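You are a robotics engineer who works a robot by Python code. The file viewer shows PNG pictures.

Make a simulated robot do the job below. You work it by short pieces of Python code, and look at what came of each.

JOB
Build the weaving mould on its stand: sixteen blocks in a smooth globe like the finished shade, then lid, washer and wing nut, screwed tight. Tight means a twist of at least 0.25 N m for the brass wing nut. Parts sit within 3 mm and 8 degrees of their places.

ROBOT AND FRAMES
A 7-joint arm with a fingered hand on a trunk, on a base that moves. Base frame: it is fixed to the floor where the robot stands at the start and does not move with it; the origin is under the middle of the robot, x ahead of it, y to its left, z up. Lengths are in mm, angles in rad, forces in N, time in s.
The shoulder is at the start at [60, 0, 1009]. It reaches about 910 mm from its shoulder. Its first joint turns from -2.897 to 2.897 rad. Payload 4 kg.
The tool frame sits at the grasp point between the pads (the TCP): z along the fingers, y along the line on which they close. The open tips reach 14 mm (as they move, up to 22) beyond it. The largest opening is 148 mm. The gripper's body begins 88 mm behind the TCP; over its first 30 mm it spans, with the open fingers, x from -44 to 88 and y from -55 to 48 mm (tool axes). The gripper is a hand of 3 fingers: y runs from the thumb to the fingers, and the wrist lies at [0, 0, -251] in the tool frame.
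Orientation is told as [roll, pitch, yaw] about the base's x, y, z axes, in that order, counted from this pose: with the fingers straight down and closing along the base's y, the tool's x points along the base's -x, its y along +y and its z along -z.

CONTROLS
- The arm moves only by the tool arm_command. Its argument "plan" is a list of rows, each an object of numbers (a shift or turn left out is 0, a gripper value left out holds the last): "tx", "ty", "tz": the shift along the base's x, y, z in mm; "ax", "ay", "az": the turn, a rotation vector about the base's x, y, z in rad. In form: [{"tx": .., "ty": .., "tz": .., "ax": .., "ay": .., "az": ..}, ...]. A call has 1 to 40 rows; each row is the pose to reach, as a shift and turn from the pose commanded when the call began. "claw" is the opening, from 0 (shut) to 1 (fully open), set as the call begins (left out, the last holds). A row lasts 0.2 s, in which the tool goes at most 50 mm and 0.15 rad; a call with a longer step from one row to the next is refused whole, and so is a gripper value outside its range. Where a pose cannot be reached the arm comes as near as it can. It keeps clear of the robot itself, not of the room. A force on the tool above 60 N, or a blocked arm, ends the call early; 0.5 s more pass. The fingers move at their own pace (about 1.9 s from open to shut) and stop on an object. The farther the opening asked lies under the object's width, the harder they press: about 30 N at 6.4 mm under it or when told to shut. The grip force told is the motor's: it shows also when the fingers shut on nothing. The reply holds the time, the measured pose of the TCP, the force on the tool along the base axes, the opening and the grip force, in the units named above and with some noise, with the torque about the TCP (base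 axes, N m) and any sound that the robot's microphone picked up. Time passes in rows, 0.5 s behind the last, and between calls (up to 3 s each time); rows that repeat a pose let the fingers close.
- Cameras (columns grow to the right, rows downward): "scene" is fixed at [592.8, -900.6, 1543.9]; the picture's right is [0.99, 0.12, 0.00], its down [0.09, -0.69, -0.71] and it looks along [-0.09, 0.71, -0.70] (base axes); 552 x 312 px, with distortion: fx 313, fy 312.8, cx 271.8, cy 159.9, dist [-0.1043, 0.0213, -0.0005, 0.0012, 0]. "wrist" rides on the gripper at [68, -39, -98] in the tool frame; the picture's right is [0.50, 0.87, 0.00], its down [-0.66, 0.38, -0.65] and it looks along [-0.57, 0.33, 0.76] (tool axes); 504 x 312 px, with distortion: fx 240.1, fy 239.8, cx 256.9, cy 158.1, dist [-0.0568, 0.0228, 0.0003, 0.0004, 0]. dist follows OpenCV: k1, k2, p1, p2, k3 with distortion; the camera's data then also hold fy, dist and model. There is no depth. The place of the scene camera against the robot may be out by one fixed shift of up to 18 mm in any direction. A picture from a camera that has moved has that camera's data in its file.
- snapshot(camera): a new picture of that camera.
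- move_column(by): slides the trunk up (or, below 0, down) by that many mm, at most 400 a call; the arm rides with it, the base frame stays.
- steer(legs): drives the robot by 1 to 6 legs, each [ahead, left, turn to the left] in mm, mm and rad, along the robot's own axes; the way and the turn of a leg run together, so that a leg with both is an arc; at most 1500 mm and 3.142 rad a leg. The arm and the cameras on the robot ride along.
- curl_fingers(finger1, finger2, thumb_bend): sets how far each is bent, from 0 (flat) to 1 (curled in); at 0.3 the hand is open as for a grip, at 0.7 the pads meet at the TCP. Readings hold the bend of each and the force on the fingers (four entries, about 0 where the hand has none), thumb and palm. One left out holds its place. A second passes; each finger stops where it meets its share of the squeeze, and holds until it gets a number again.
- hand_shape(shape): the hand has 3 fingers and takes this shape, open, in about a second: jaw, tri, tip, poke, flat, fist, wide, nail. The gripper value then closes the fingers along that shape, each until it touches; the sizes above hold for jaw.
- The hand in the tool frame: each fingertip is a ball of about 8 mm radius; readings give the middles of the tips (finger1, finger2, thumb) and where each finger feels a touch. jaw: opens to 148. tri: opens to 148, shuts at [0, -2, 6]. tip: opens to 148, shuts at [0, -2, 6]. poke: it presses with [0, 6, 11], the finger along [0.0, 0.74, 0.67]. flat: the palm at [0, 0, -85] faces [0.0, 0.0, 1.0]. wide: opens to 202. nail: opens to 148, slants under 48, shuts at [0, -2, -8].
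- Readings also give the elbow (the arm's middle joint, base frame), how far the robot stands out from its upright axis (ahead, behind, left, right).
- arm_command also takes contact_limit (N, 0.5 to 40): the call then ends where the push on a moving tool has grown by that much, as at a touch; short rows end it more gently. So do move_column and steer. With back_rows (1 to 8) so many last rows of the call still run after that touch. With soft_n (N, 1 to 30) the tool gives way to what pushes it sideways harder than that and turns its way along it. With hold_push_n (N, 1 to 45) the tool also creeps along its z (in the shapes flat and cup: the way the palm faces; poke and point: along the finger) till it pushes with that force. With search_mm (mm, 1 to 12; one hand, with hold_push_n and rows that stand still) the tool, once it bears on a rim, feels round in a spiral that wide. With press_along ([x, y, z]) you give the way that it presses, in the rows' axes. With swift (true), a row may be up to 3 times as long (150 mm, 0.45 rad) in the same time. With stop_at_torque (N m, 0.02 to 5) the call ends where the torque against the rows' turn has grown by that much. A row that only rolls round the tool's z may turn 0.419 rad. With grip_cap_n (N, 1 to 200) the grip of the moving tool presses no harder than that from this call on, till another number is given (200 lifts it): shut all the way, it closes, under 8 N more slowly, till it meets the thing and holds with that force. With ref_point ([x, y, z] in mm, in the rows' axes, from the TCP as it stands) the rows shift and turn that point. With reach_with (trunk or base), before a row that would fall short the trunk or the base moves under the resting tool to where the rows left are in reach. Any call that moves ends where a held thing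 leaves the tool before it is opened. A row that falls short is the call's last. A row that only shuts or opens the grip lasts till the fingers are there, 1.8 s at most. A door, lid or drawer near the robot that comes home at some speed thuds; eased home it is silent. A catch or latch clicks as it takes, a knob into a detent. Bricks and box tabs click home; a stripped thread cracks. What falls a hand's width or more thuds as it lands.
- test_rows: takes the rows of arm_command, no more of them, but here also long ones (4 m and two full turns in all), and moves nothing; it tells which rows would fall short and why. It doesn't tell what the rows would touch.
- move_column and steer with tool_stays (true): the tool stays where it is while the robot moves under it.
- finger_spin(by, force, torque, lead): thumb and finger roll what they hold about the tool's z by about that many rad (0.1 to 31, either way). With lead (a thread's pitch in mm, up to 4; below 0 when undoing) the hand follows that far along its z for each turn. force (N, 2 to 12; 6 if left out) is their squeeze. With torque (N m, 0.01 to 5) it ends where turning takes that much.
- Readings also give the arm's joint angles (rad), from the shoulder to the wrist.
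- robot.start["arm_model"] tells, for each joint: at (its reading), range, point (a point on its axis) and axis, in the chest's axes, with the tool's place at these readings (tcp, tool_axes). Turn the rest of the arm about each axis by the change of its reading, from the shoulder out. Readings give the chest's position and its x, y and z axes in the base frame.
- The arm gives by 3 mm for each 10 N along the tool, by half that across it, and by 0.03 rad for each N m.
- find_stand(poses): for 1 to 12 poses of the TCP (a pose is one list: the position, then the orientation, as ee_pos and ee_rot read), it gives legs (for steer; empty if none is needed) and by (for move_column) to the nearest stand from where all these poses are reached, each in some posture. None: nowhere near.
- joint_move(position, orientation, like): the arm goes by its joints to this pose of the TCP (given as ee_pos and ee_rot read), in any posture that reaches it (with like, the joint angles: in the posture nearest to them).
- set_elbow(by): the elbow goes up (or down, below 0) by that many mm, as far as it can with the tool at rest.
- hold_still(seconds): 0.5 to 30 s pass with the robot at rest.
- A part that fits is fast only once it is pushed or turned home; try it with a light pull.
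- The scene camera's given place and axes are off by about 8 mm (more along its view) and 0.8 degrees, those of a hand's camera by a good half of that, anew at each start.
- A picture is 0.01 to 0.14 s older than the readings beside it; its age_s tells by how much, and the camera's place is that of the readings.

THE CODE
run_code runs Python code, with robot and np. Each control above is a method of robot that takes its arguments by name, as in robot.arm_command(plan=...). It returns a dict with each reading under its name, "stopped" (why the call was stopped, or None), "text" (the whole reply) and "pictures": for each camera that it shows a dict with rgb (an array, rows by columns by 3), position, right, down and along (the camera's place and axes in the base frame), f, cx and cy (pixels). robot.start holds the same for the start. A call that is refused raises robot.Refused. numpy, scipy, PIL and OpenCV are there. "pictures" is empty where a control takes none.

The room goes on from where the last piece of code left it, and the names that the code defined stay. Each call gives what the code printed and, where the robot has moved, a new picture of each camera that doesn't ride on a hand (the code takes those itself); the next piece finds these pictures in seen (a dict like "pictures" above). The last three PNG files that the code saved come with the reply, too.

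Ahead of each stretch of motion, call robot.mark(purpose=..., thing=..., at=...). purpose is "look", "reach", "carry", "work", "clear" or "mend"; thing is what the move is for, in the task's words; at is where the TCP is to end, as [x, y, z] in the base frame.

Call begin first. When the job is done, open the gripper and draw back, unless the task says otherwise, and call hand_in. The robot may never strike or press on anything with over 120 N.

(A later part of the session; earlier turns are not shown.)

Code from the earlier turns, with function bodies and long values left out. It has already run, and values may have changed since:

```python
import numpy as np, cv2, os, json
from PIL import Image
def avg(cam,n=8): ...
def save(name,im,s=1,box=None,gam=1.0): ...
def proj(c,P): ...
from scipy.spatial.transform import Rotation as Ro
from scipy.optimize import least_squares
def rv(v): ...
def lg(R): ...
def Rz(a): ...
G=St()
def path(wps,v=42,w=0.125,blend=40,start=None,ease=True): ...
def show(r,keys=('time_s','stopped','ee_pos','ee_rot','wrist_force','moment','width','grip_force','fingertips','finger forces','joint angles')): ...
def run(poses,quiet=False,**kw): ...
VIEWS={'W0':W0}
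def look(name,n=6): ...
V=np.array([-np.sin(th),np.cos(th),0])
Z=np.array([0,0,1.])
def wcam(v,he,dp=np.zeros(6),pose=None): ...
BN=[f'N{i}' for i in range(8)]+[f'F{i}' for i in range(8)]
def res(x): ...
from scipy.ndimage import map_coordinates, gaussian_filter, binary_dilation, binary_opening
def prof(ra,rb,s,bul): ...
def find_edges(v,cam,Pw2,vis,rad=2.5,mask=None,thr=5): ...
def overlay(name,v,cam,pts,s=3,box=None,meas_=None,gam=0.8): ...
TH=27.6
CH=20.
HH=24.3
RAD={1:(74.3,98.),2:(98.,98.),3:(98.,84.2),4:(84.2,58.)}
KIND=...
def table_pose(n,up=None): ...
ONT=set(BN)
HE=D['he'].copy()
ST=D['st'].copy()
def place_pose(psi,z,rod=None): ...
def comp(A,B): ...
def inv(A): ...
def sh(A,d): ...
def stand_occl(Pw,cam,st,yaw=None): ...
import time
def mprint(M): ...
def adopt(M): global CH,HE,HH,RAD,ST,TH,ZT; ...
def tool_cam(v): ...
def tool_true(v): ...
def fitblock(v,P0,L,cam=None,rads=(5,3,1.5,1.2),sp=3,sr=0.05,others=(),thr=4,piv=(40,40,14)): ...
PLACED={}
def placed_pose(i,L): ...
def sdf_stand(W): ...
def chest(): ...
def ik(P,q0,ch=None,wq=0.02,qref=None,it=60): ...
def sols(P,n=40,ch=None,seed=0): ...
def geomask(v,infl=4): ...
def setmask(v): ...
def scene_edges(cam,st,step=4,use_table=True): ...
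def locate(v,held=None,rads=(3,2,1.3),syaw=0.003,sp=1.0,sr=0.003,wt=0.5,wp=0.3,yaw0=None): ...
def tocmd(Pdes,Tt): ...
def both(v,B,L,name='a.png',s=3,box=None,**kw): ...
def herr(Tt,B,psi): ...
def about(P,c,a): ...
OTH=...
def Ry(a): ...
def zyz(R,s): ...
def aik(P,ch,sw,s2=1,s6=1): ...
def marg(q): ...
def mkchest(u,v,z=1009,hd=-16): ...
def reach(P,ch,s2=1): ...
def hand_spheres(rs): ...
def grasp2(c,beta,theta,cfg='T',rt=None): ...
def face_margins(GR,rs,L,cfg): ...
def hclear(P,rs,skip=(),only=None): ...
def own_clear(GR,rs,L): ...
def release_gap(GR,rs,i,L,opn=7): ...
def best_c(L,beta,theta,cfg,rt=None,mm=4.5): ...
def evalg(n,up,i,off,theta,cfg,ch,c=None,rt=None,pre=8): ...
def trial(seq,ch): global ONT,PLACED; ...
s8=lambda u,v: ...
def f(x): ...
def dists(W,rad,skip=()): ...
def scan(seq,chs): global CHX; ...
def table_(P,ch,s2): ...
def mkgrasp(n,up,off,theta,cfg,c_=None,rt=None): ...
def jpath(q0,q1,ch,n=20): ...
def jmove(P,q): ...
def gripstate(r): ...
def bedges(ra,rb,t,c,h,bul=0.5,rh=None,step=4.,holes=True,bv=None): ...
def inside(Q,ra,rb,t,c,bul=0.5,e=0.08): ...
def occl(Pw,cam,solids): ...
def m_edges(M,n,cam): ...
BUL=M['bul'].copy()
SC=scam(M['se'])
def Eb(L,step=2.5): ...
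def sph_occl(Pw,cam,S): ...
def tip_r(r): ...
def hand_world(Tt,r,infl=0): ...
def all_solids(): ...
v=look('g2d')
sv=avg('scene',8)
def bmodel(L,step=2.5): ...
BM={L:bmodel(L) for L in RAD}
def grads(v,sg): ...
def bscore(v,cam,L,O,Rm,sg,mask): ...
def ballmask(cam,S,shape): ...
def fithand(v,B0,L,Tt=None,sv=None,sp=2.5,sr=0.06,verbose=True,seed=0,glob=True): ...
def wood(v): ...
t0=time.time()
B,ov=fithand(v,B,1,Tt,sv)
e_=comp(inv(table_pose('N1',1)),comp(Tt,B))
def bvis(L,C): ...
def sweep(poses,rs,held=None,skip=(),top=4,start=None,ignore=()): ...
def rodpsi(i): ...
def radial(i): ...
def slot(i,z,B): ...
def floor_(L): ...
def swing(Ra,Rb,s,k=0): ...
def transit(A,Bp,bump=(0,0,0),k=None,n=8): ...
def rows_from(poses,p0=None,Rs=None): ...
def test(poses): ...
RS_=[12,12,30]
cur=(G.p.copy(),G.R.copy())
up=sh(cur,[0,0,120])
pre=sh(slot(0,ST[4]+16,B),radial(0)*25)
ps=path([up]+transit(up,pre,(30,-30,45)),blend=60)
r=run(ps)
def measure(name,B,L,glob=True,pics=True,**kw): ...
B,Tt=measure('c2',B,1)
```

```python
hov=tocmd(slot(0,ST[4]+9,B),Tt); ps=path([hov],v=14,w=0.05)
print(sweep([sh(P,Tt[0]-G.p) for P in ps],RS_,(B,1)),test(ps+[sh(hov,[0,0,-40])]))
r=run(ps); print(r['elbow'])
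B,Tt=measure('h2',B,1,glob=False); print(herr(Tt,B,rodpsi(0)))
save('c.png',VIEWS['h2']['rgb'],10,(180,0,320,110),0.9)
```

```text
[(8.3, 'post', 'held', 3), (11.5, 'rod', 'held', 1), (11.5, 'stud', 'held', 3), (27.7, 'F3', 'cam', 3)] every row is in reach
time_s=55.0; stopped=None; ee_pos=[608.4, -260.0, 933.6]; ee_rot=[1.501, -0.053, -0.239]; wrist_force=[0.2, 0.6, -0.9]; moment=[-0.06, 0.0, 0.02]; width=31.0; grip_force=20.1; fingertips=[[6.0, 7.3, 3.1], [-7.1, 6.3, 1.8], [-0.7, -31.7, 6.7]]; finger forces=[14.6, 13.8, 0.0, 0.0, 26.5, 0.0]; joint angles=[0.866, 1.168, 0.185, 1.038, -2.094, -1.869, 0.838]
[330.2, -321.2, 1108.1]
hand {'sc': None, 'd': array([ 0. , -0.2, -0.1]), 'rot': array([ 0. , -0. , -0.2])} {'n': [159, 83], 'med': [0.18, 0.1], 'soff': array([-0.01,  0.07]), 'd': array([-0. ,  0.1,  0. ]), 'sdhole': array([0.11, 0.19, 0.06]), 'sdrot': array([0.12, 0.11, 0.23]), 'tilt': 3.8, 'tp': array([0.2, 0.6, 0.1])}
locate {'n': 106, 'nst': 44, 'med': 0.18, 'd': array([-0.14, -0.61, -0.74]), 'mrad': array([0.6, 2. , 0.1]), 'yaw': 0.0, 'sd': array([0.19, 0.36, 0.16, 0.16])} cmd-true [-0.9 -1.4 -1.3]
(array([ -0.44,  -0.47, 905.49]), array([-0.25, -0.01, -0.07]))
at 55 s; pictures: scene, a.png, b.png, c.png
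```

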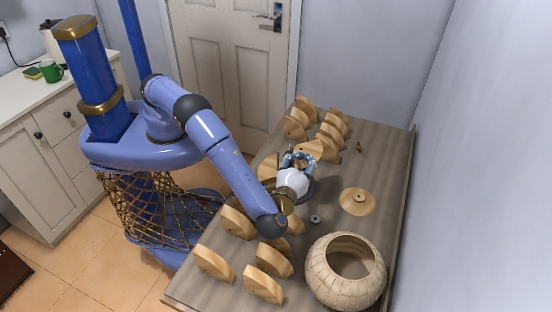

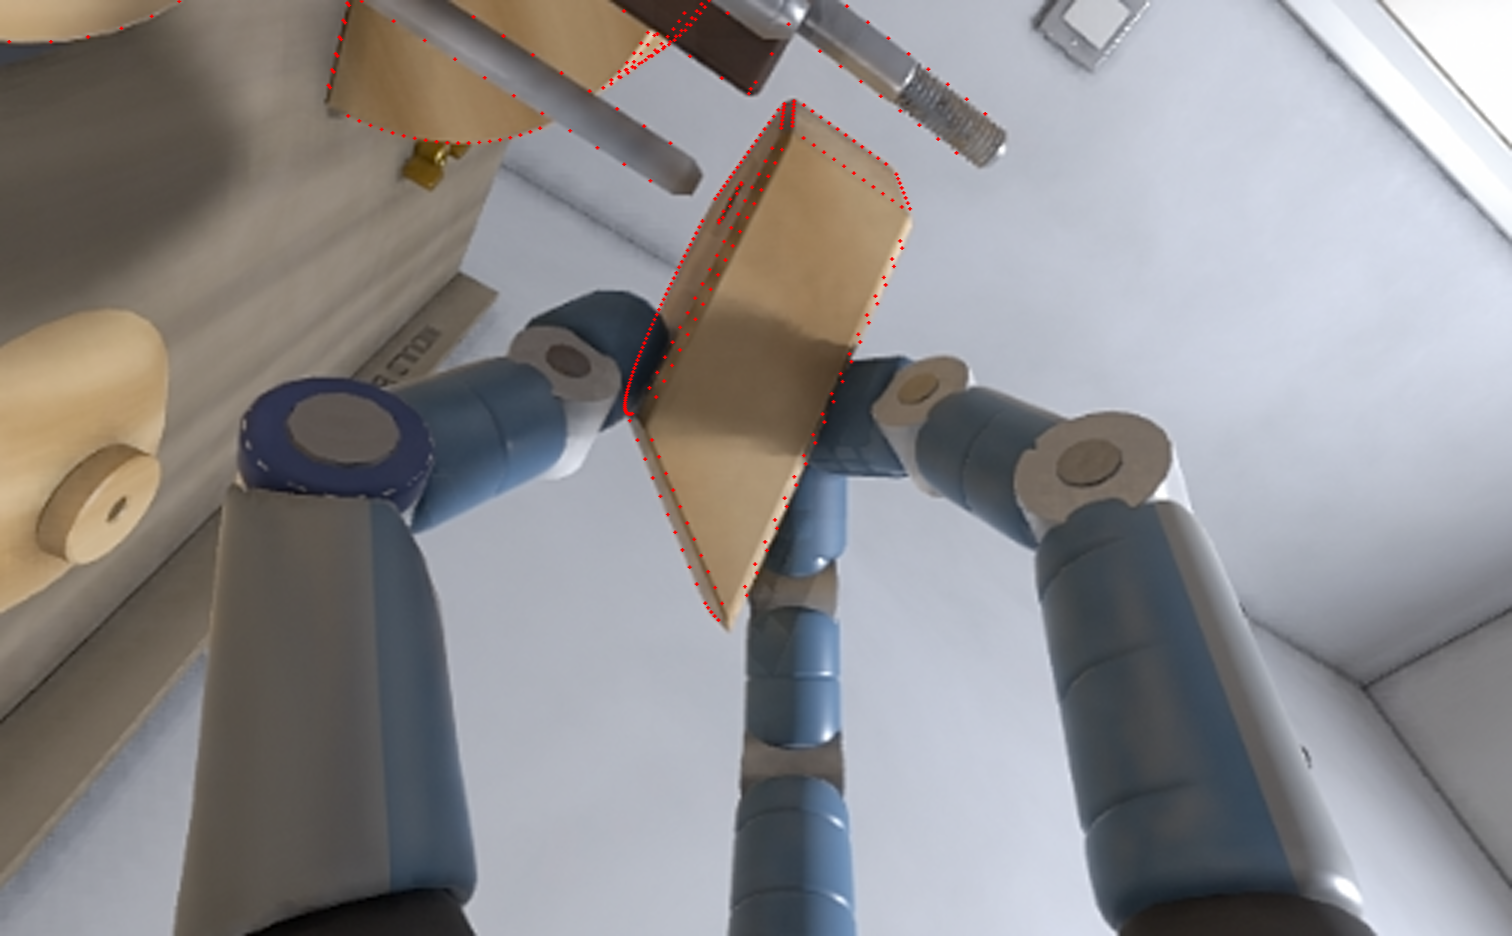

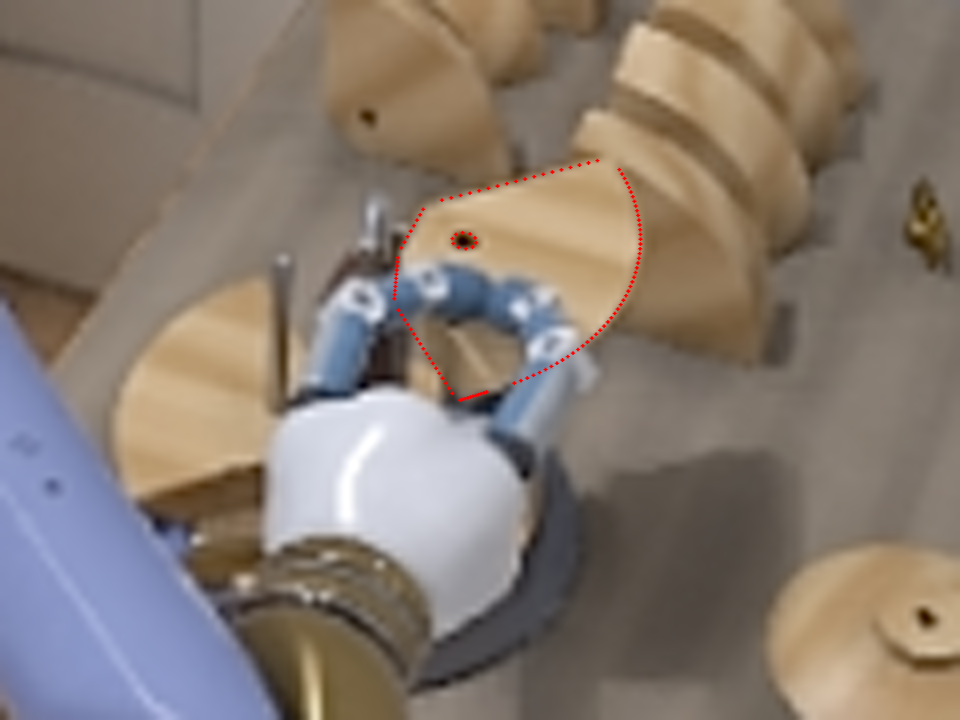

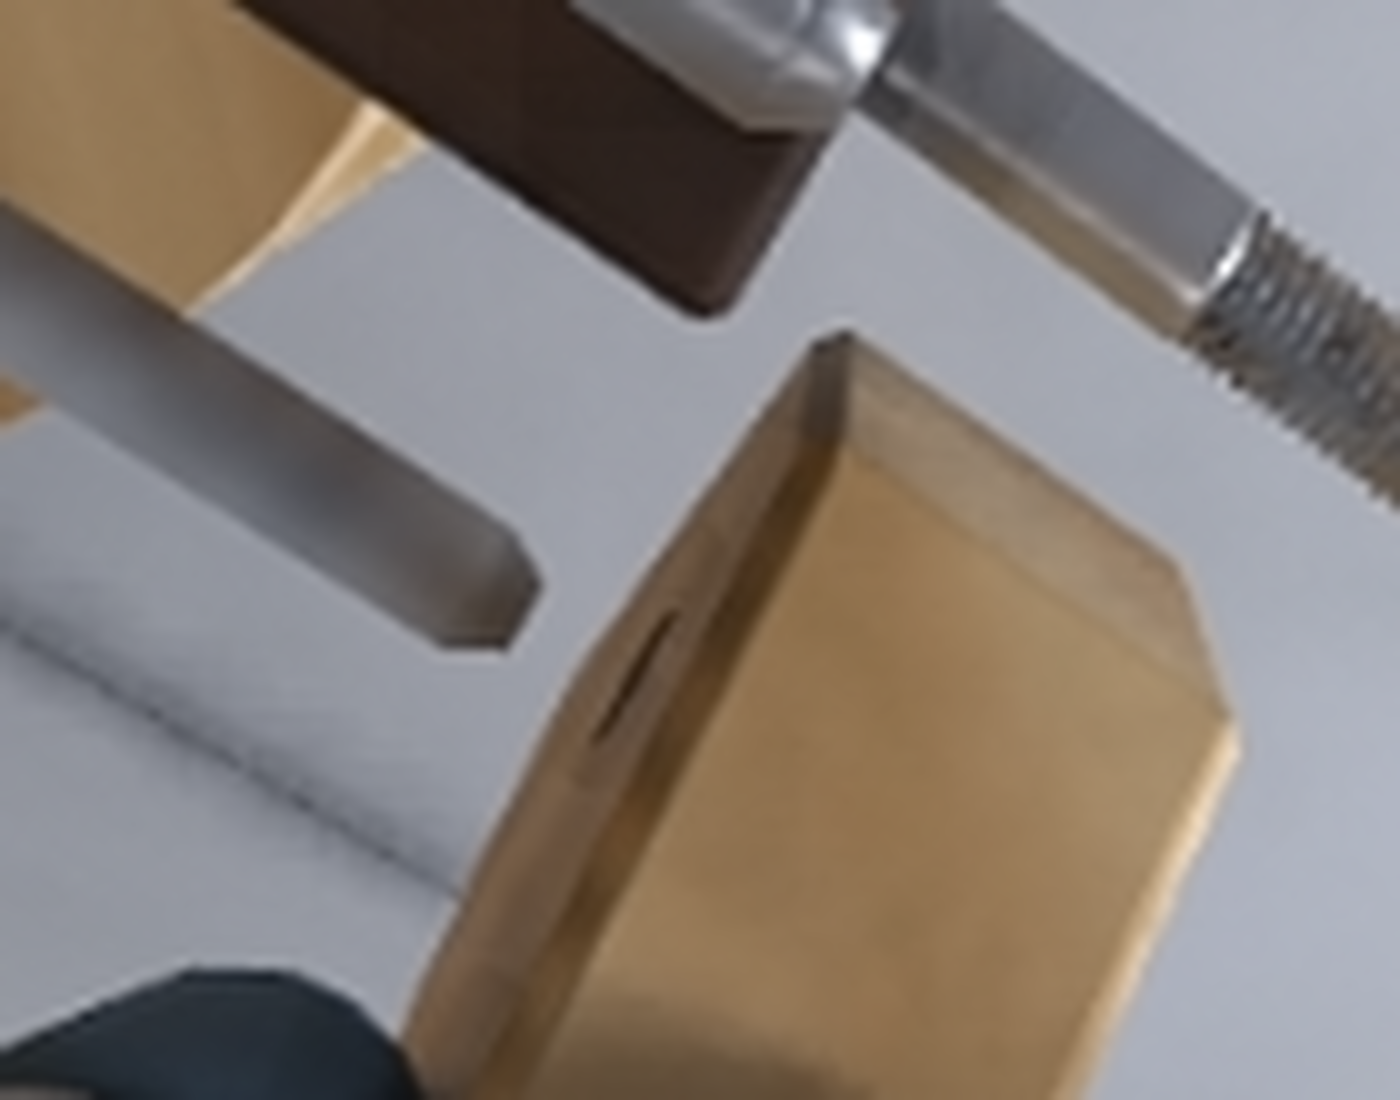

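```python
for gap in (76,80,84,88): print(gap,sweep([slot(0,floor_(1)+gap,B)],RS_,top=3))
GAP=84
m1=tocmd(slot(0,ST[4]+3,B),Tt); dn=tocmd(slot(0,floor_(1)+GAP,B),Tt)
ps=path([m1,dn],v=5,ease=False,blend=0)
r=run(ps,contact_limit=5); print(r.get('touch'),r['elbow'])
B,Tt=measure('d2',B,1,glob=False); print(herr(Tt,B,rodpsi(0)))
Bi=inv(B); print(np.array(r['fingertips'])@Bi[1].T+Bi[0])
cur=(Tt[0],Tt[1])
for rs_ in ([20,20,70],[45,45,45],[60,60,60]): print(rs_,sweep([cur,sh(cur,radial(0)*45),sh(cur,radial(0)*45+Z*80)],rs_,top=4))
```

```text
76 [(-4.5, 'F1', 'wrist', 0), (9.2, 'F3', 'palm', 0), (14.9, 'post', 'F1', 0)]
80 [(-0.6, 'F1', 'wrist', 0), (12.7, 'F3', 'palm', 0), (16.0, 'post', 'F1', 0)]
84 [(3.3, 'F1', 'wrist', 0), (16.3, 'F3', 'palm', 0), (17.7, 'post', 'F1', 0)]
88 [(7.2, 'F1', 'wrist', 0), (18.4, 'F3', 'cam', 0), (19.9, 'post', 'F1', 0)]
time_s=56.8; stopped=None; ee_pos=[608.3, -258.9, 897.7]; ee_rot=[1.501, -0.053, -0.239]; wrist_force=[0.1, 0.4, -1.1]; moment=[-0.04, 0.01, -0.02]; width=31.0; grip_force=19.5; fingertips=[[6.0, 7.3, 3.1], [-7.1, 6.3, 1.8], [-0.7, -31.7, 6.7]]; finger forces=[14.7, 13.9, 0.0, 0.1, 26.6, 0.1]; joint angles=[0.853, 1.239, 0.169, 1.004, -2.103, -1.862, 0.796]
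[[5.6, 0.9, 4.8], [-7.2, 1.4, 6.3], [0.4, -27.0, 5.4]] [335.4, -322.6, 1083.6]
hand {'sc': None, 'd': array([0.1, 0.3, 0.1]), 'rot': array([-0. ,  0.1, -0.4])} {'n': [130, 79], 'med': [0.14, 0.12], 'soff': array([-0.13, -0.06]), 'd': array([ 0., -0., -0.]), 'sdhole': array([0.13, 0.2 , 0.06]), 'sdrot': array([0.12, 0.11, 0.28]), 'tilt': 3.9, 'tp': array([-0.8,  0.3,  0.5])}
locate {'n': 119, 'nst': 74, 'med': 0.22, 'd': array([ 0.21,  0.22, -0.04]), 'mrad': array([ 0.2,  0.2, -0.1]), 'yaw': 0.01, 'sd': array([0.14, 0.27, 0.13, 0.12])} cmd-true [-1.  -2.8  0.2]
(array([ -0.98,   1.28, 870.31]), array([-0.18,  0.11, -0.5 ]))
[[59.36 10.74 34.08]
 [69.2  19.54 33.9 ]
 [64.63 17.95 -4.64]]
[20, 20, 70] [(-7.0, 'F3', 'cam', 1), (2.3, 'F1', 'wrist', 0), (15.2, 'post', 'F1', 0), (18.3, 'rod', 'F1', 0)]
[45, 45, 45] [(-7.0, 'F3', 'cam', 1), (2.3, 'F1', 'wrist', 0), (17.5, 'rod', 'F1', 0), (18.7, 'post', 'F1', 0)]
[60, 60, 60] [(-7.0, 'F3', 'cam', 1), (2.3, 'F1', 'wrist', 0), (20.1, 'stud', 'F1', 0), (21.0, 'rod', 'F1', 0)]
at 57 s; pictures: scene, a.png, b.png
```

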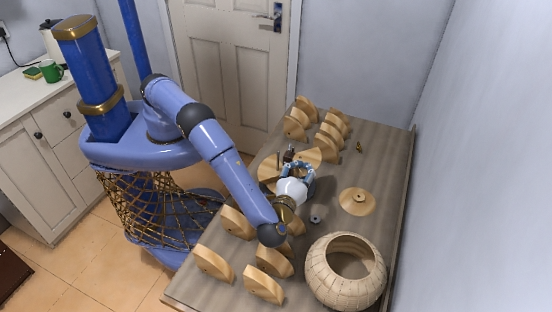

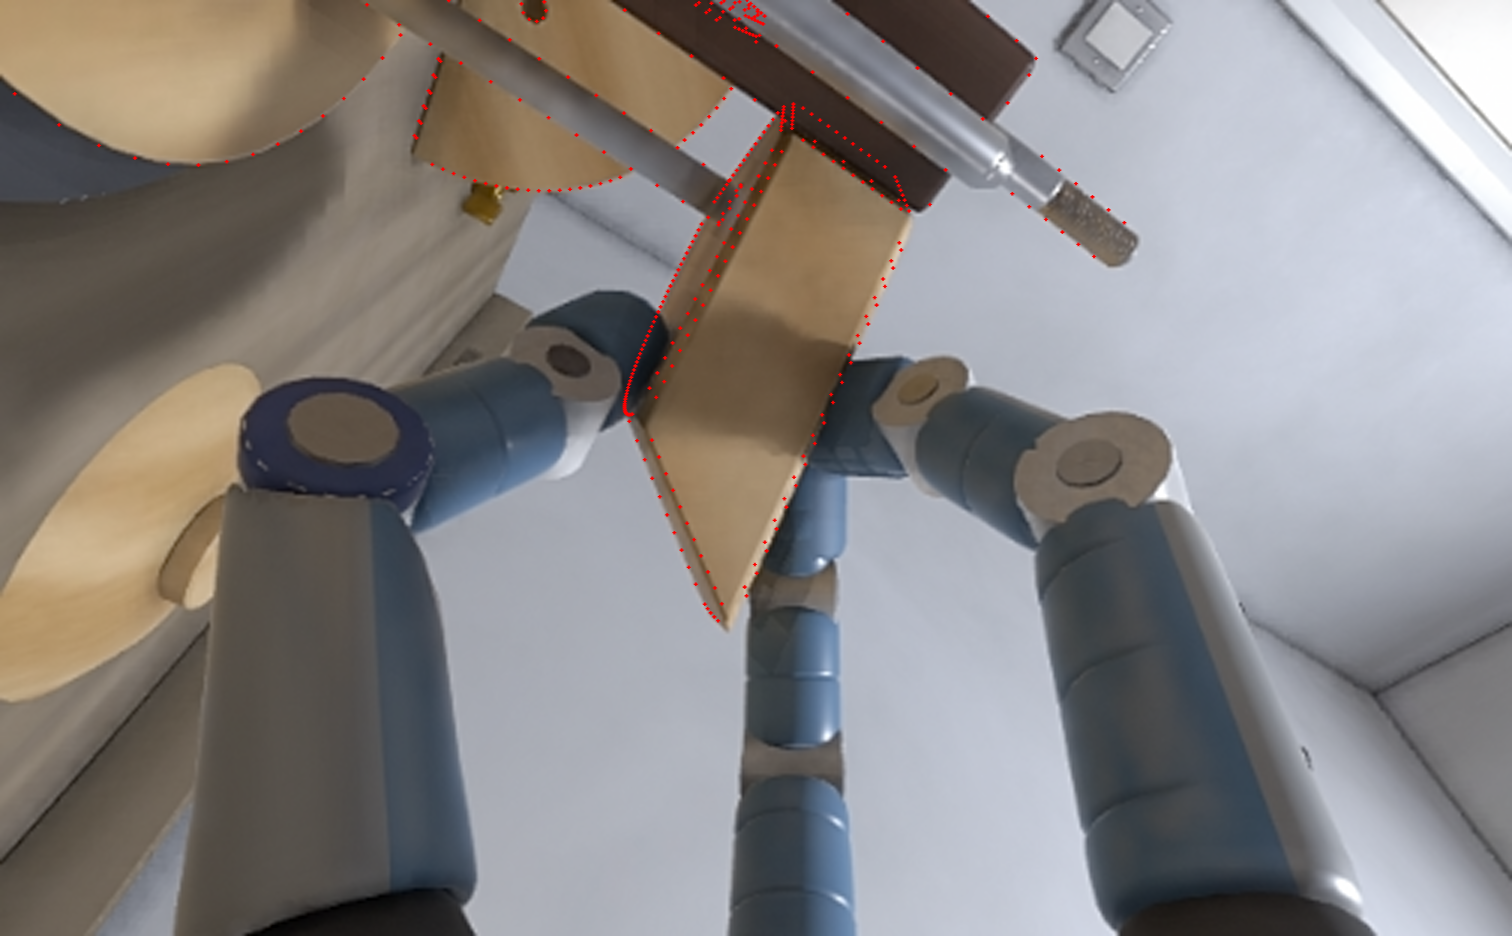

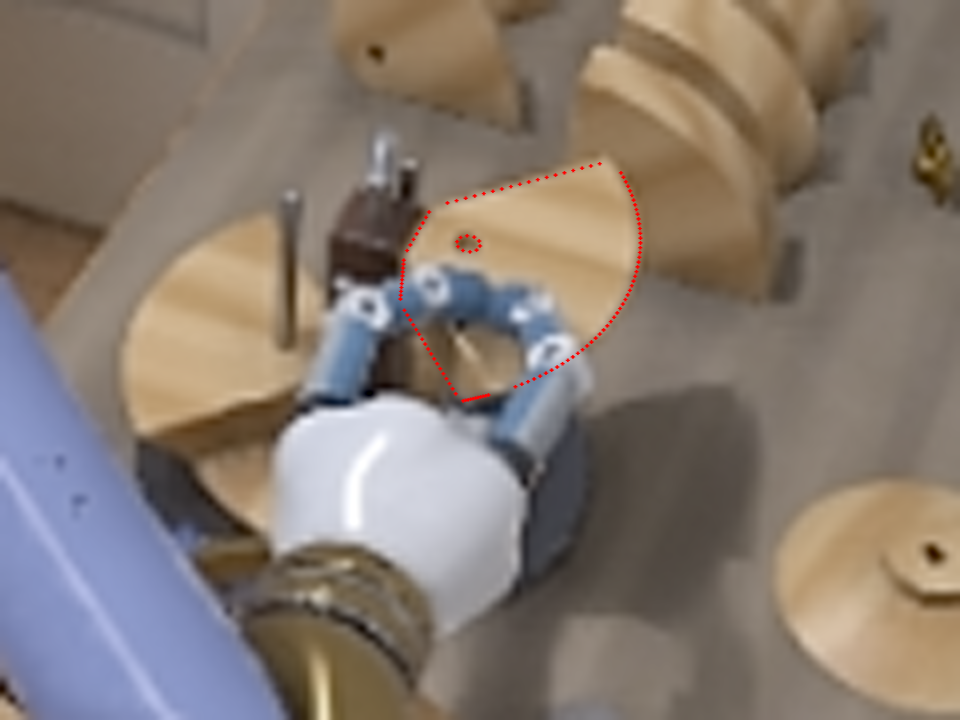

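```python
def outdir(i,deg): a_=rodpsi(i)-np.pi/4+np.radians(deg); return np.array([np.cos(a_),np.sin(a_),0])
for deg in (-10,-20,-30):
    for rise in (0,8,14):
        e1=sh(cur,outdir(0,deg)*42+Z*rise); print(deg,rise,sweep([cur,e1,sh(e1,outdir(0,deg)*8+Z*60)],[70,70,70],top=3))
```

```text
-10 0 [(2.3, 'F1', 'wrist', 0), (7.0, 'F3', 'cam', 1), (18.6, 'F0', 'wrist', 1)]
-10 8 [(2.3, 'F1', 'wrist', 0), (9.9, 'F3', 'cam', 1), (20.6, 'stud', 'F1', 0)]
-10 14 [(2.3, 'F1', 'wrist', 0), (9.9, 'F3', 'cam', 1), (20.6, 'stud', 'F1', 0)]
-20 0 [(2.3, 'F1', 'wrist', 0), (6.1, 'F3', 'Th', 1), (14.9, 'F0', 'wrist', 1)]
-20 8 [(2.3, 'F1', 'wrist', 0), (12.0, 'F3', 'Th', 1), (20.6, 'stud', 'F1', 0)]
-20 14 [(2.3, 'F1', 'wrist', 0), (14.1, 'F3', 'cam', 1), (20.6, 'stud', 'F1', 0)]
-30 0 [(2.2, 'F3', 'Th', 1), (2.3, 'F1', 'wrist', 0), (11.9, 'F0', 'wrist', 1)]
-30 8 [(2.3, 'F1', 'wrist', 0), (8.3, 'F3', 'Th', 1), (18.7, 'F0', 'wrist', 1)]
-30 14 [(2.3, 'F1', 'wrist', 0), (12.2, 'F3', 'Th', 1), (20.6, 'stud', 'F1', 0)]
at 57 s; pictures: none, as the robot has not moved
```

```python
def checkplaced(i,L,name,Bprior=None):
    v=look(name,6); setmask(v); sv=avg('scene',8); v['sv']=sv; Tt,yw,info,pw=locate(v); cam=wcam(v,HE,pose=Tt)
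    overlay('a.png',v,cam,pw,3)
    PW,K,S=scene_edges(SC,ST,use_table=False); vis=~occl(PW[:,0],SC,S)&~stand_occl(PW[:,0],SC,ST)&(K=='placed'); overlay('b.png',sv,SC,PW[vis,0],12,(250,140,326,212)); save('c.png',sv['rgb'],12,(250,140,326,212),0.8)
    print(info); return Tt
P0=(G.p.copy(),G.R.copy()); od=outdir(0,-15)
ps=[P0]*5+[sh(P0,od*d_+Z*z_) for d_,z_ in ((2,0),(7,1),(14,2),(22,4),(30,6),(38,8),(45,12),(50,24),(53,44),(55,66),(55,80))]
print(sweep([sh(P,Tt[0]-G.p) for P in ps],[70]*3),test(ps))
robot.mark(purpose='clear',thing='bottom-layer block',at=ps[-1][0].tolist())
r=run(ps,claw=0.84); print([l for l in r['text'].split('\n') if 'sound' in l or 'hear' in l or 'stop' in l])
PLACED[(0,1)]='N1'
Tt=checkplaced(0,1,'r2')
```

```text
[(2.0, 'F1', 'wrist', 0), (9.4, 'F3', 'cam', 10), (20.7, 'stud', 'F1', 0), (23.6, 'F2', 'wrist', 0)] every row is in reach
time_s=62.0; stopped=None; ee_pos=[622.7, -310.1, 978.1]; ee_rot=[1.499, -0.053, -0.239]; wrist_force=[0.1, 0.1, -0.3]; moment=[0.01, 0.01, -0.01]; width=124.9; grip_force=0.0; fingertips=[[60.8, 34.8, 6.5], [-59.9, 34.6, 6.4], [-0.3, -70.1, 6.3]]; finger forces=[0.0, 0.0, 0.0, 0.0, 0.0, 0.0]; joint angles=[0.899, 1.314, 0.295, 0.583, -2.1, -2.009, 1.148]
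[]
numpy/_core/fromnumeric.py:3860: RuntimeWarning: Mean of empty slice.
  return _methods._mean(a, axis=axis, dtype=dtype,
numpy/_core/_methods.py:144: RuntimeWarning: invalid value encountered in scalar divide
  ret = ret.dtype.type(ret / rcount)
{'n': 0, 'nst': 0, 'med': nan, 'd': array([0., 0., 0.]), 'mrad': array([0., 0., 0.]), 'yaw': 0.0, 'sd': array([1.  , 1.  , 1.  , 0.17])}
at 62 s; pictures: scene, a.png, b.png, c.png
```

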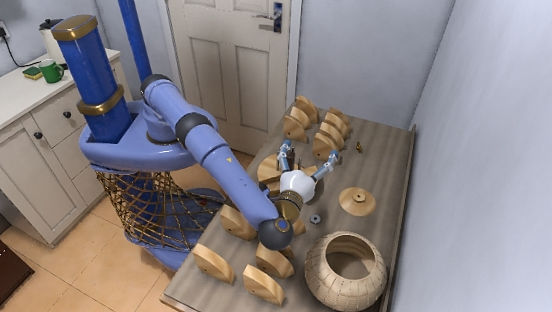

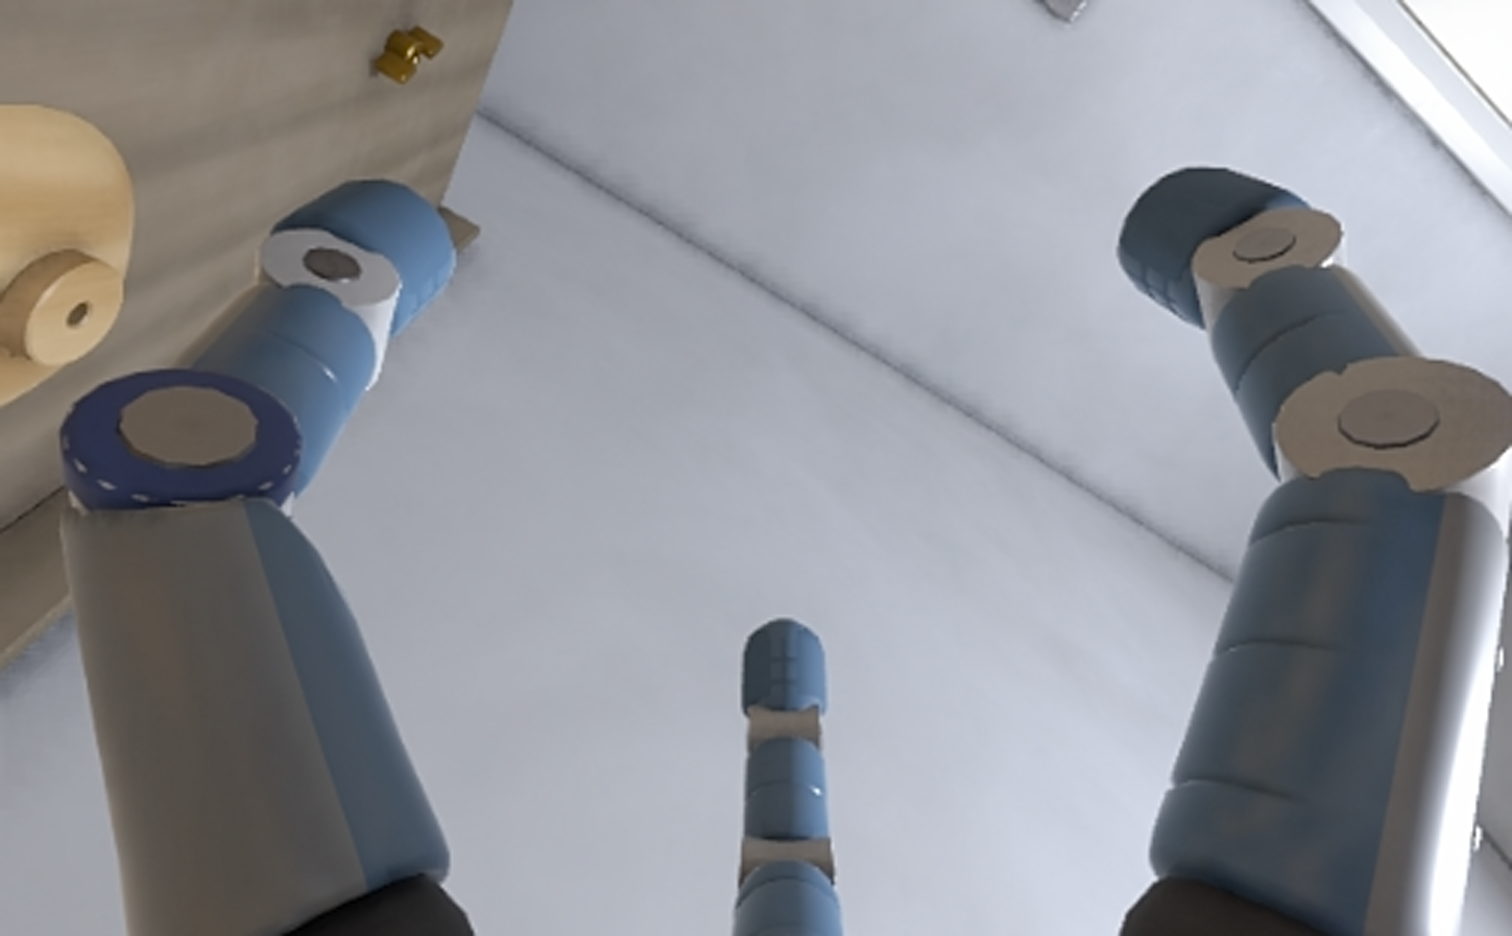

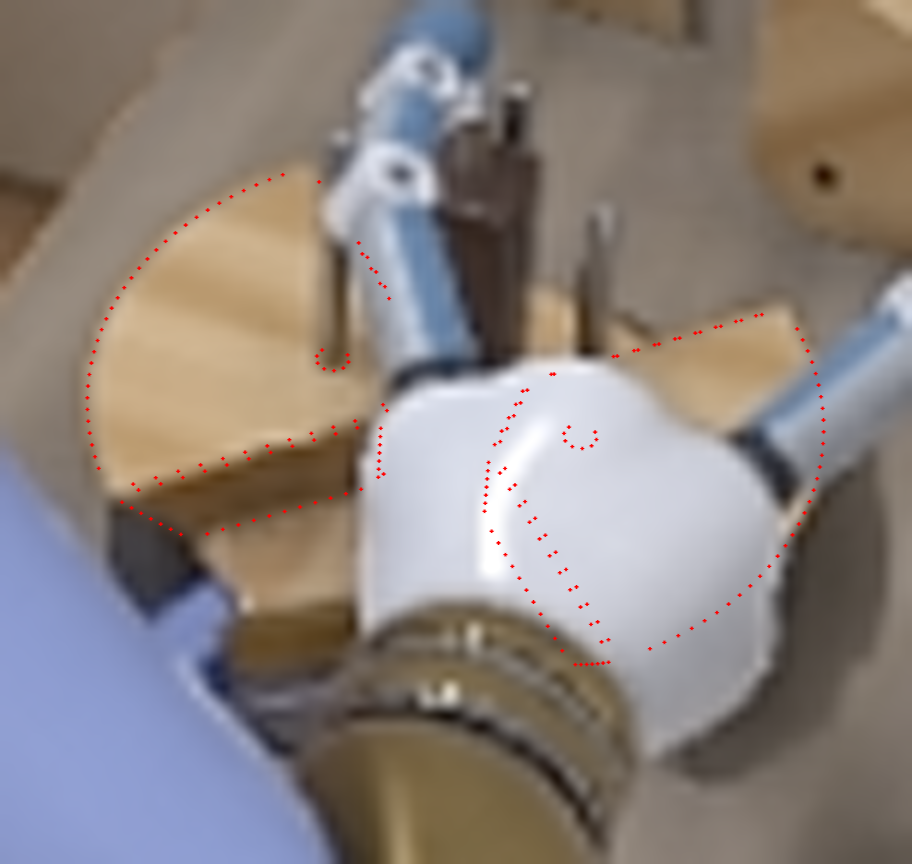

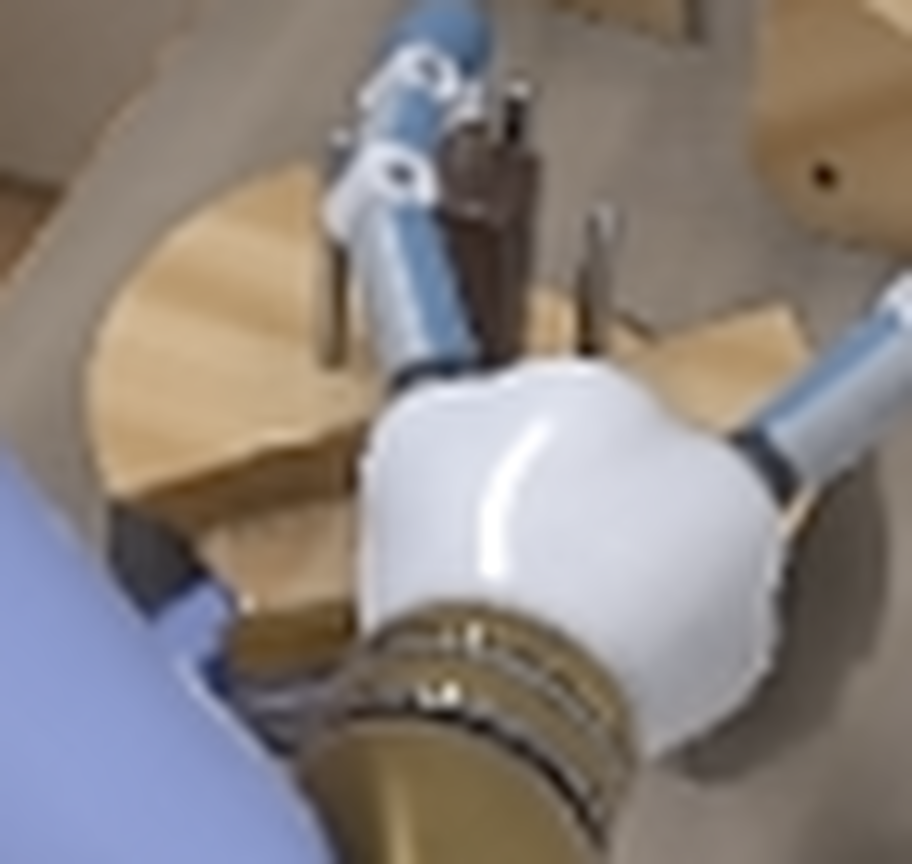

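```python
RT=32.; PRE_R=38.5; PRE_CLAW=(2*PRE_R-16)/148
def mk(n,up,off,c_,cfg='T',theta=4):
    L=KIND[n][0]; beta=45+off if up<0 else 45-off; c_=tuple(c_) if up<0 else (c_[1],c_[0])
    GR,rs=grasp2(c_,beta,theta,cfg,RT); Pb=table_pose(n,up); e=Pb[1]@[np.cos(np.radians(beta)),np.sin(np.radians(beta)),0]
    return dict(n=n,up=up,L=L,beta=beta,GR=GR,rs=rs,pk=comp(Pb,GR),e=e,cfg=cfg,c=c_,theta=theta,off=off)
def gapfor(B,i,L,rs=(12,12,31),ro=36,mo=7):
    for gp in np.arange(14,100,2.):
        P=slot(i,floor_(L)+gp,B); bad=None
        for rr_ in (rs,[ro]*3):
            S,nm=hand_spheres(rr_); d=dists(S[:,:3]@P[1].T+P[0],S[:,3])
            b_=[k for k in d if d[k].min()<(mo if k in BN or k in OTH or k in('table','shade') else 1.5) and k not in('rod','post','stud')]
            if b_: bad=(b_[0],str(nm[d[b_[0]].argmin()]))
        if not bad: return gp,(lim if gp>14 else None)
        lim=bad
    return 99,lim
def rate(n,up,i,off,c_,cfg='T',theta=4):
    g=mk(n,up,off,c_,cfg,theta); L=g['L']; had=n in ONT; ONT.discard(n); ch=chest()
    cl=hclear(g['pk'],[PRE_R]*3); gp,lim=gapfor(inv(g['GR']),i,L); P=slot(i,floor_(L)+gp,inv(g['GR'])); rd=sweep([P],[12,12,31],top=20); rd=[x for x in rd if x[1] in('rod','post','stud')][0]
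    print(n,f'L{L} rod{i} off{off} {cfg}',c_,'m',np.round(face_margins(g['GR'],g['rs'],L,cfg),0),'own',round(own_clear(g['GR'],[12,12,31],L),1),'pick',cl,'gap',gp,lim,rd[:3],'IK',reach(g['pk'],ch)[0],reach(P,ch)[0],reach(slot(i,ST[4]+12,inv(g['GR'])),ch)[0])
    if had: ONT.add(n)
    return g
for off,c_ in ((45,(38,56)),(55,(34,59)),(62,(32,60)),(70,(30,61))): rate('F1',1,3,off,c_)
for off,c_ in ((45,(38,56)),(55,(34,59)),(62,(32,60)),(70,(30,61))): rate('F7',-1,1,off,c_)
```

```text
F1 L1 rod3 off45 T (38, 56) m [19. 25.  8.] own 3.1 pick (3.3, 'F0', 'Th') gap 68.0 ('N3', 'neck') (18.1, 'rod', 'F1') IK 0.88 0.45 0.41
F1 L1 rod3 off55 T (34, 59) m [20. 24.  7.] own 3.1 pick (2.5, 'F0', 'Th') gap 60.0 ('N3', 'neck') (19.3, 'rod', 'F1') IK 1.13 0.29 0.24
F1 L1 rod3 off62 T (32, 60) m [20. 23.  7.] own 3.1 pick (1.6, 'F0', 'Th') gap 24.0 ('plate', 'Th') (19.2, 'rod', 'F1') IK 1.11 0.24 0.13
F1 L1 rod3 off70 T (30, 61) m [19. 22.  7.] own 3.1 pick (0.3, 'F0', 'Th') gap 24.0 ('plate', 'Th') (17.8, 'post', 'F1') IK 0.96 0.14 0.02
F7 L1 rod1 off45 T (38, 56) m [25. 19.  8.] own 3.1 pick (4.7, 'F6', 'F2') gap 86.0 ('N5', 'cam') (19.6, 'rod', 'F2') IK 0.65 0.42 0.4
F7 L1 rod1 off55 T (34, 59) m [24. 20.  7.] own 3.1 pick (10.5, 'F6', 'F1') gap 24.0 ('plate', 'Th') (19.3, 'rod', 'F2') IK 1.02 0.33 0.23
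F7 L1 rod1 off62 T (32, 60) m [23. 20.  7.] own 3.1 pick (11.1, 'F6', 'F1') gap 24.0 ('plate', 'Th') (19.2, 'rod', 'F2') IK 1.1 0.23 0.12
F7 L1 rod1 off70 T (30, 61) m [22. 19.  7.] own 3.1 pick (11.8, 'F6', 'F1') gap 24.0 ('plate', 'Th') (17.8, 'post', 'F2') IK 1.1 0.13 0.02
at 62 s; pictures: none, as the robot has not moved
```

```python
def offs(): return G.off if hasattr(G,'off') else np.zeros(3)
G.off=np.array([-1.,-1.5,-0.5])
def reach_path(g,bump=(0,0,20),k=None,via=None,h=75):
    cur=(G.p.copy(),G.R.copy()); pk=sh(g['pk'],offs()); a_=g['e']+Z; a_/=np.linalg.norm(a_); pre=sh(pk,a_*h)
    return path((via or [])+transit(via[-1] if via else cur,pre,bump,k)+[sh(pk,a_*25),pk],blend=45),pk
def carry_path(g,i,B,start,bump=(0,0,30),k=None,lift=115,out=60):
    up=sh(start,Z*lift); hov=sh(slot(i,ST[4]+12,B),offs()); pre=sh(hov,radial(i)*out+Z*22)
    return path([up]+transit(up,pre,bump,k)+[hov],blend=55,start=start),hov
def tru(ps): return [sh(P,-offs()) for P in ps]
def preview(g,i,gap,rb=(0,0,20),rk=None,cb=(0,0,30),ck=None,via=None,r0=None,**kw):
    ps,pk=reach_path(g,rb,rk,via); B=inv(g['GR']); print('reach',len(ps),sweep(tru(ps),[r0 or PRE_R]*3,top=3))
    ONT.discard(g['n']); pc,hov=carry_path(g,i,B,pk,cb,ck,**kw); print('carry',len(pc),sweep(tru(pc)[1:],[12,12,31],(B,g['L']),top=4)); ONT.add(g['n'])
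    dn=sh(slot(i,floor_(g['L'])+gap,B),offs()); allp=ps+pc; st=int(np.ceil(len(allp)/37))
    allp=ps[::-1][::st][::-1]+pc[::-1][::st][::-1]+[dn]; print('split at',len(ps[::-1][::st]),len(allp),test(allp)); return ps,pk
g=rate('F1',1,3,62,(32,60),theta=7); PRE_R=37.5; PRE_CLAW=(2*PRE_R-16)/148
ps,pk=preview(g,3,24)
```

```text
F1 L1 rod3 off62 T (32, 60) m [18. 24.  7.] own 2.4 pick (4.2, 'F0', 'Th') gap 22.0 ('plate', 'Th') (17.2, 'rod', 'F1') IK 1.08 0.23 0.13
reach 17 [(4.6, 'F0', 'Th', 16), (5.0, 'F1', 'Th', 16), (11.3, 'F2', 'F1', 16)]
carry 20 [(11.3, 'post', 'held', 18), (11.5, 'stud', 'held', 18), (16.4, 'rod', 'held', 18), (23.0, 'shade', 'held', 0)]
split at 17 38 every row is in reach
at 62 s; pictures: scene
```

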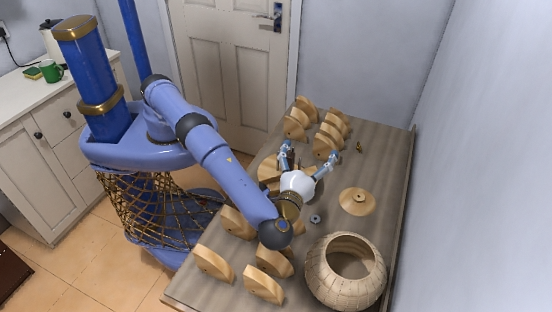

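```python
def pick(g,bump=(0,0,20),k=None,via=None,stop=True,what='block',pre_r=None):
    pre_r=pre_r or PRE_R; cur=(G.p.copy(),G.R.copy()); pk=sh(g['pk'],offs()); a_=g['e']+Z; a_/=np.linalg.norm(a_); pre=sh(pk,a_*80); n=g['n']
    ps=path((via or [])+transit(via[-1] if via else cur,pre,bump,k)+[sh(pk,a_*48)],blend=45)
    robot.mark(purpose='reach',thing=what,at=g['pk'][0].tolist()); claw=(2*pre_r-16)/148
    fin=lambda pk:[sh(pk,a_*d_) for d_ in (36,22,10,3,0)]
    if stop:
        r=run(ps,quiet=True,claw=claw)
        if r['stopped']: show(r); return None
        v=look('p'+n,4); setmask(v); Tt,yw,info,pw=locate(v,wt=1,rads=(4,2.5,1.3)); print('pre',info,'cmd-true',(G.p-Tt[0]).round(1)); pk=tocmd(g['pk'],Tt); G.off=G.p-Tt[0]
        r=run(fin(pk),quiet=True)
    else: r=run(ps+fin(pk),quiet=True,claw=claw)
    if r['stopped']: show(r); return None
    r=run([pk]*8,claw=0.0,grip_cap_n=20); print(r.get('touch'))
    ONT.discard(n); B,Tt=measure('g'+n,inv(g['GR']),g['L'],wt=1)
    e_=comp(inv(table_pose(n,g['up'])),comp(Tt,B)); print('vs table',e_[0],np.degrees(lg(e_[1]))); return B,Tt
B,Tt=pick(g,what='bottom-layer block')
```

```text
pre {'n': 351, 'nst': 2, 'med': 0.27, 'd': array([-0.06,  0.38,  0.08]), 'mrad': array([ 0.3,  3.9, -0.4]), 'yaw': -0.0, 'sd': array([0.13, 0.06, 0.08, 0.17])} cmd-true [-1.4 -2.1 -0.1]
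time_s=69.5; stopped=None; ee_pos=[546.1, -508.8, 823.9]; ee_rot=[-0.117, -0.301, -0.283]; wrist_force=[0.6, 1.0, 0.9]; moment=[0.04, -0.04, 0.0]; width=32.0; grip_force=19.7; fingertips=[[7.4, 11.1, 1.5], [-6.4, 10.5, 0.6], [0.1, -26.9, 6.5]]; finger forces=[13.1, 13.8, 0.0, 0.0, 23.3, 0.0]; joint angles=[0.45, 0.808, -0.539, 1.497, -2.449, -0.688, 0.595]
[[5.6, 5.7, 4.0], [-4.2, 5.1, 5.1], [-0.4, -22.7, 5.6]]
hand {'sc': [348, 348, 348], 'd': array([1. , 0.1, 3.5]), 'rot': array([ 0.1, -2.5,  1. ])} {'n': [161, 103], 'med': [0.18, 0.06], 'soff': array([ 0.1 , -0.04]), 'd': array([-0.,  0.,  0.]), 'sdhole': array([0.11, 0.11, 0.06]), 'sdrot': array([0.13, 0.09, 0.11]), 'tilt': 4.7, 'tp': array([-0. , -0.8,  0.3])}
locate {'n': 219, 'nst': 0, 'med': 0.24, 'd': array([-0.52, -0.2 ,  0.27]), 'mrad': array([-0.1,  0.2, -0.1]), 'yaw': 0.0, 'sd': array([0.05, 0.07, 0.06, 0.17])} cmd-true [-0.2 -2.  -0.3]
vs table [ 2.23 -1.63  0.93] [ 0.11 -2.17  0.76]
at 70 s; pictures: scene, a.png, b.png
```

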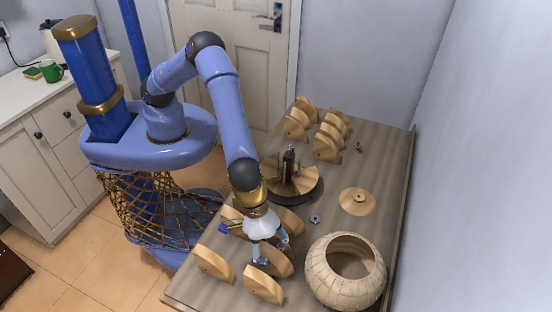

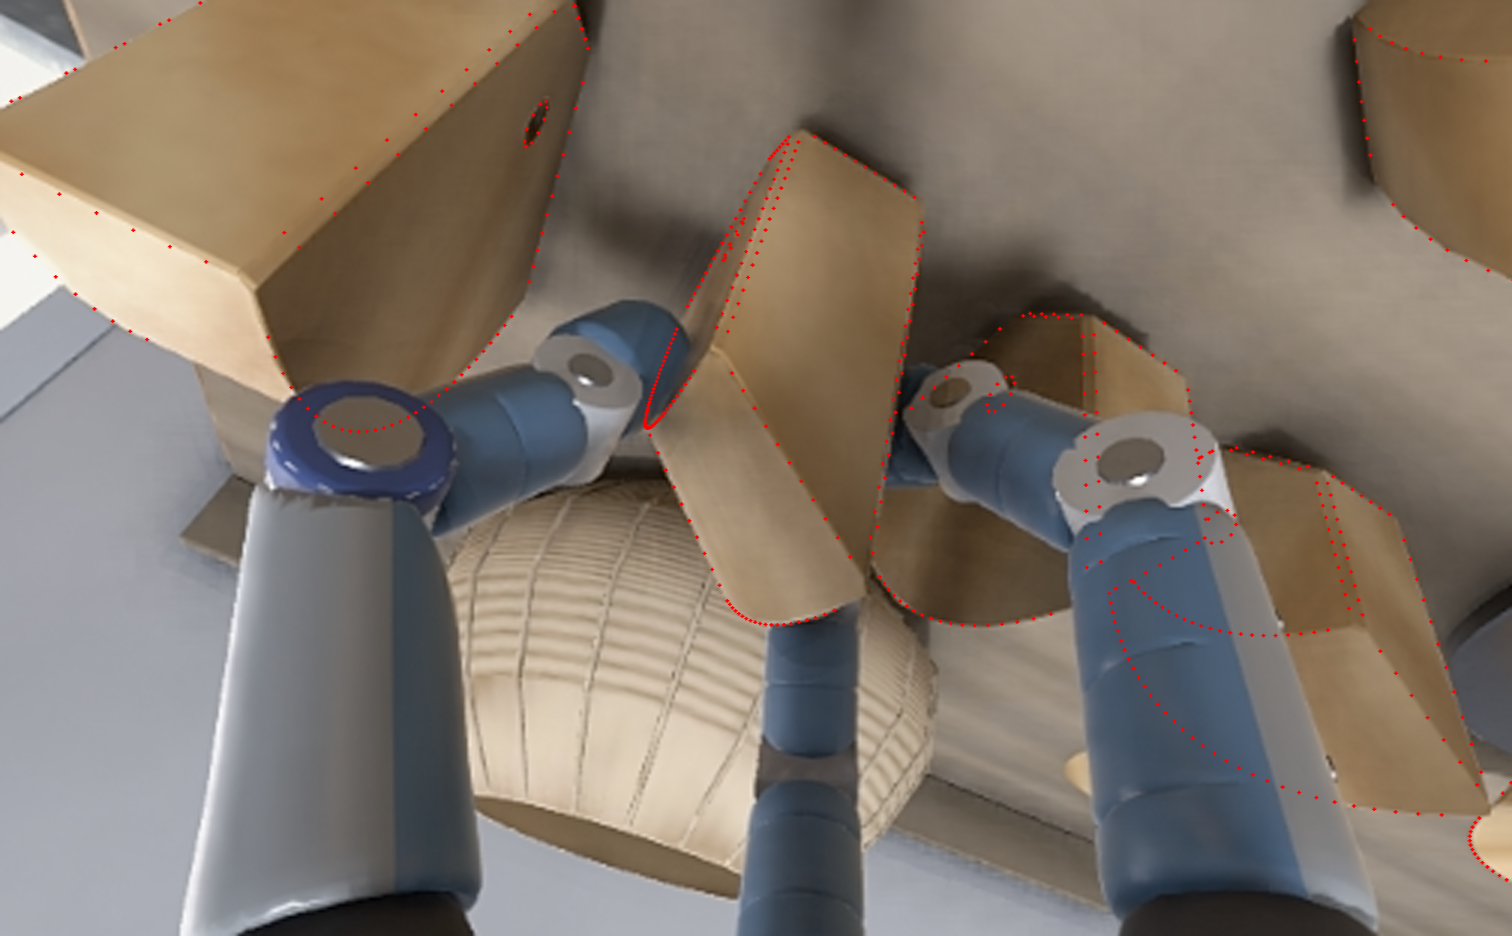

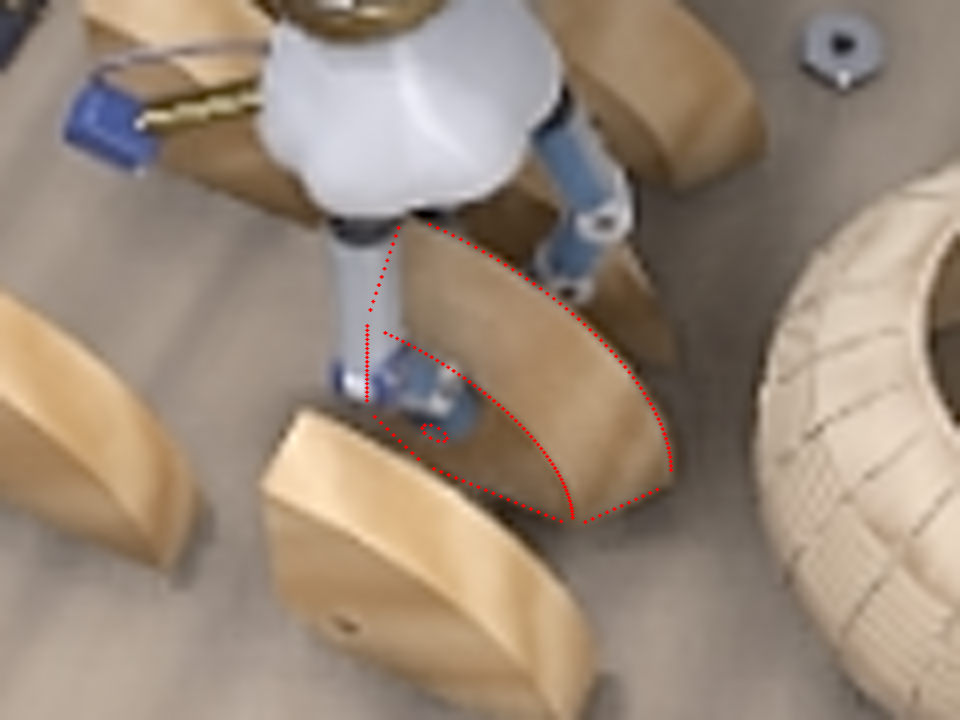

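```python
def crop_block(vn,n,s=6,size=(640,520),Tt=None):
    v=VIEWS[vn]; cam=wcam(v,HE,pose=tool_true(v)); o,R=table_pose(n); P=BM[KIND[n][0]][0]@R.T+o; uv=proj(cam,P); lo=np.clip(uv.min(0)-6,0,None).astype(int); hi=np.minimum(uv.max(0)+6,[504,312]).astype(int)
    im=v['rgb'][lo[1]:hi[1],lo[0]:hi[0]]; s=min(size[0]/im.shape[1],size[1]/im.shape[0]); im=cv2.resize(im.astype(np.float32),None,fx=s,fy=s,interpolation=cv2.INTER_LANCZOS4)
    im=np.clip(im+1.5*(im-gaussian_filter(im,(s*3,s*3,0))),0,255); im=255*(im/255)**0.75; out=np.zeros((size[1],size[0],3),np.uint8); out[:im.shape[0],:im.shape[1]]=im[:size[1],:size[0]].astype(np.uint8)
    d=proj(cam,[o+R@[40,40,14],o+R@[40,40,14]+V*10]); d=d[1]-d[0]; d/=np.linalg.norm(d); cv2.arrowedLine(out,(60,60),(int(60+40*d[0]),int(60+40*d[1])),(255,0,0),2); cv2.putText(out,f'{n} {vn} up{KIND[n][1]}',(5,size[1]-8),0,0.7,(255,0,0),2); return out
def sheet(name,items,cols=2):
    ims=[crop_block(*it) for it in items]; ims+=[np.zeros_like(ims[0])]*(-len(ims)%cols); Image.fromarray(np.vstack([np.hstack(ims[i:i+cols]) for i in range(0,len(ims),cols)])).save(name)
sheet('a.png',[('p2','N0'),('g2c','N0'),('pF1','F0'),('gF1','F0')])
sheet('b.png',[('p1','F4'),('h1','F4'),('V3','N7'),('V3','F4')])
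sheet('c.png',[('p2','N1'),('p2','N2'),('p2','N3'),('pF1','F2')])
```

```text
at 70 s; pictures: a.png, b.png, c.png
```

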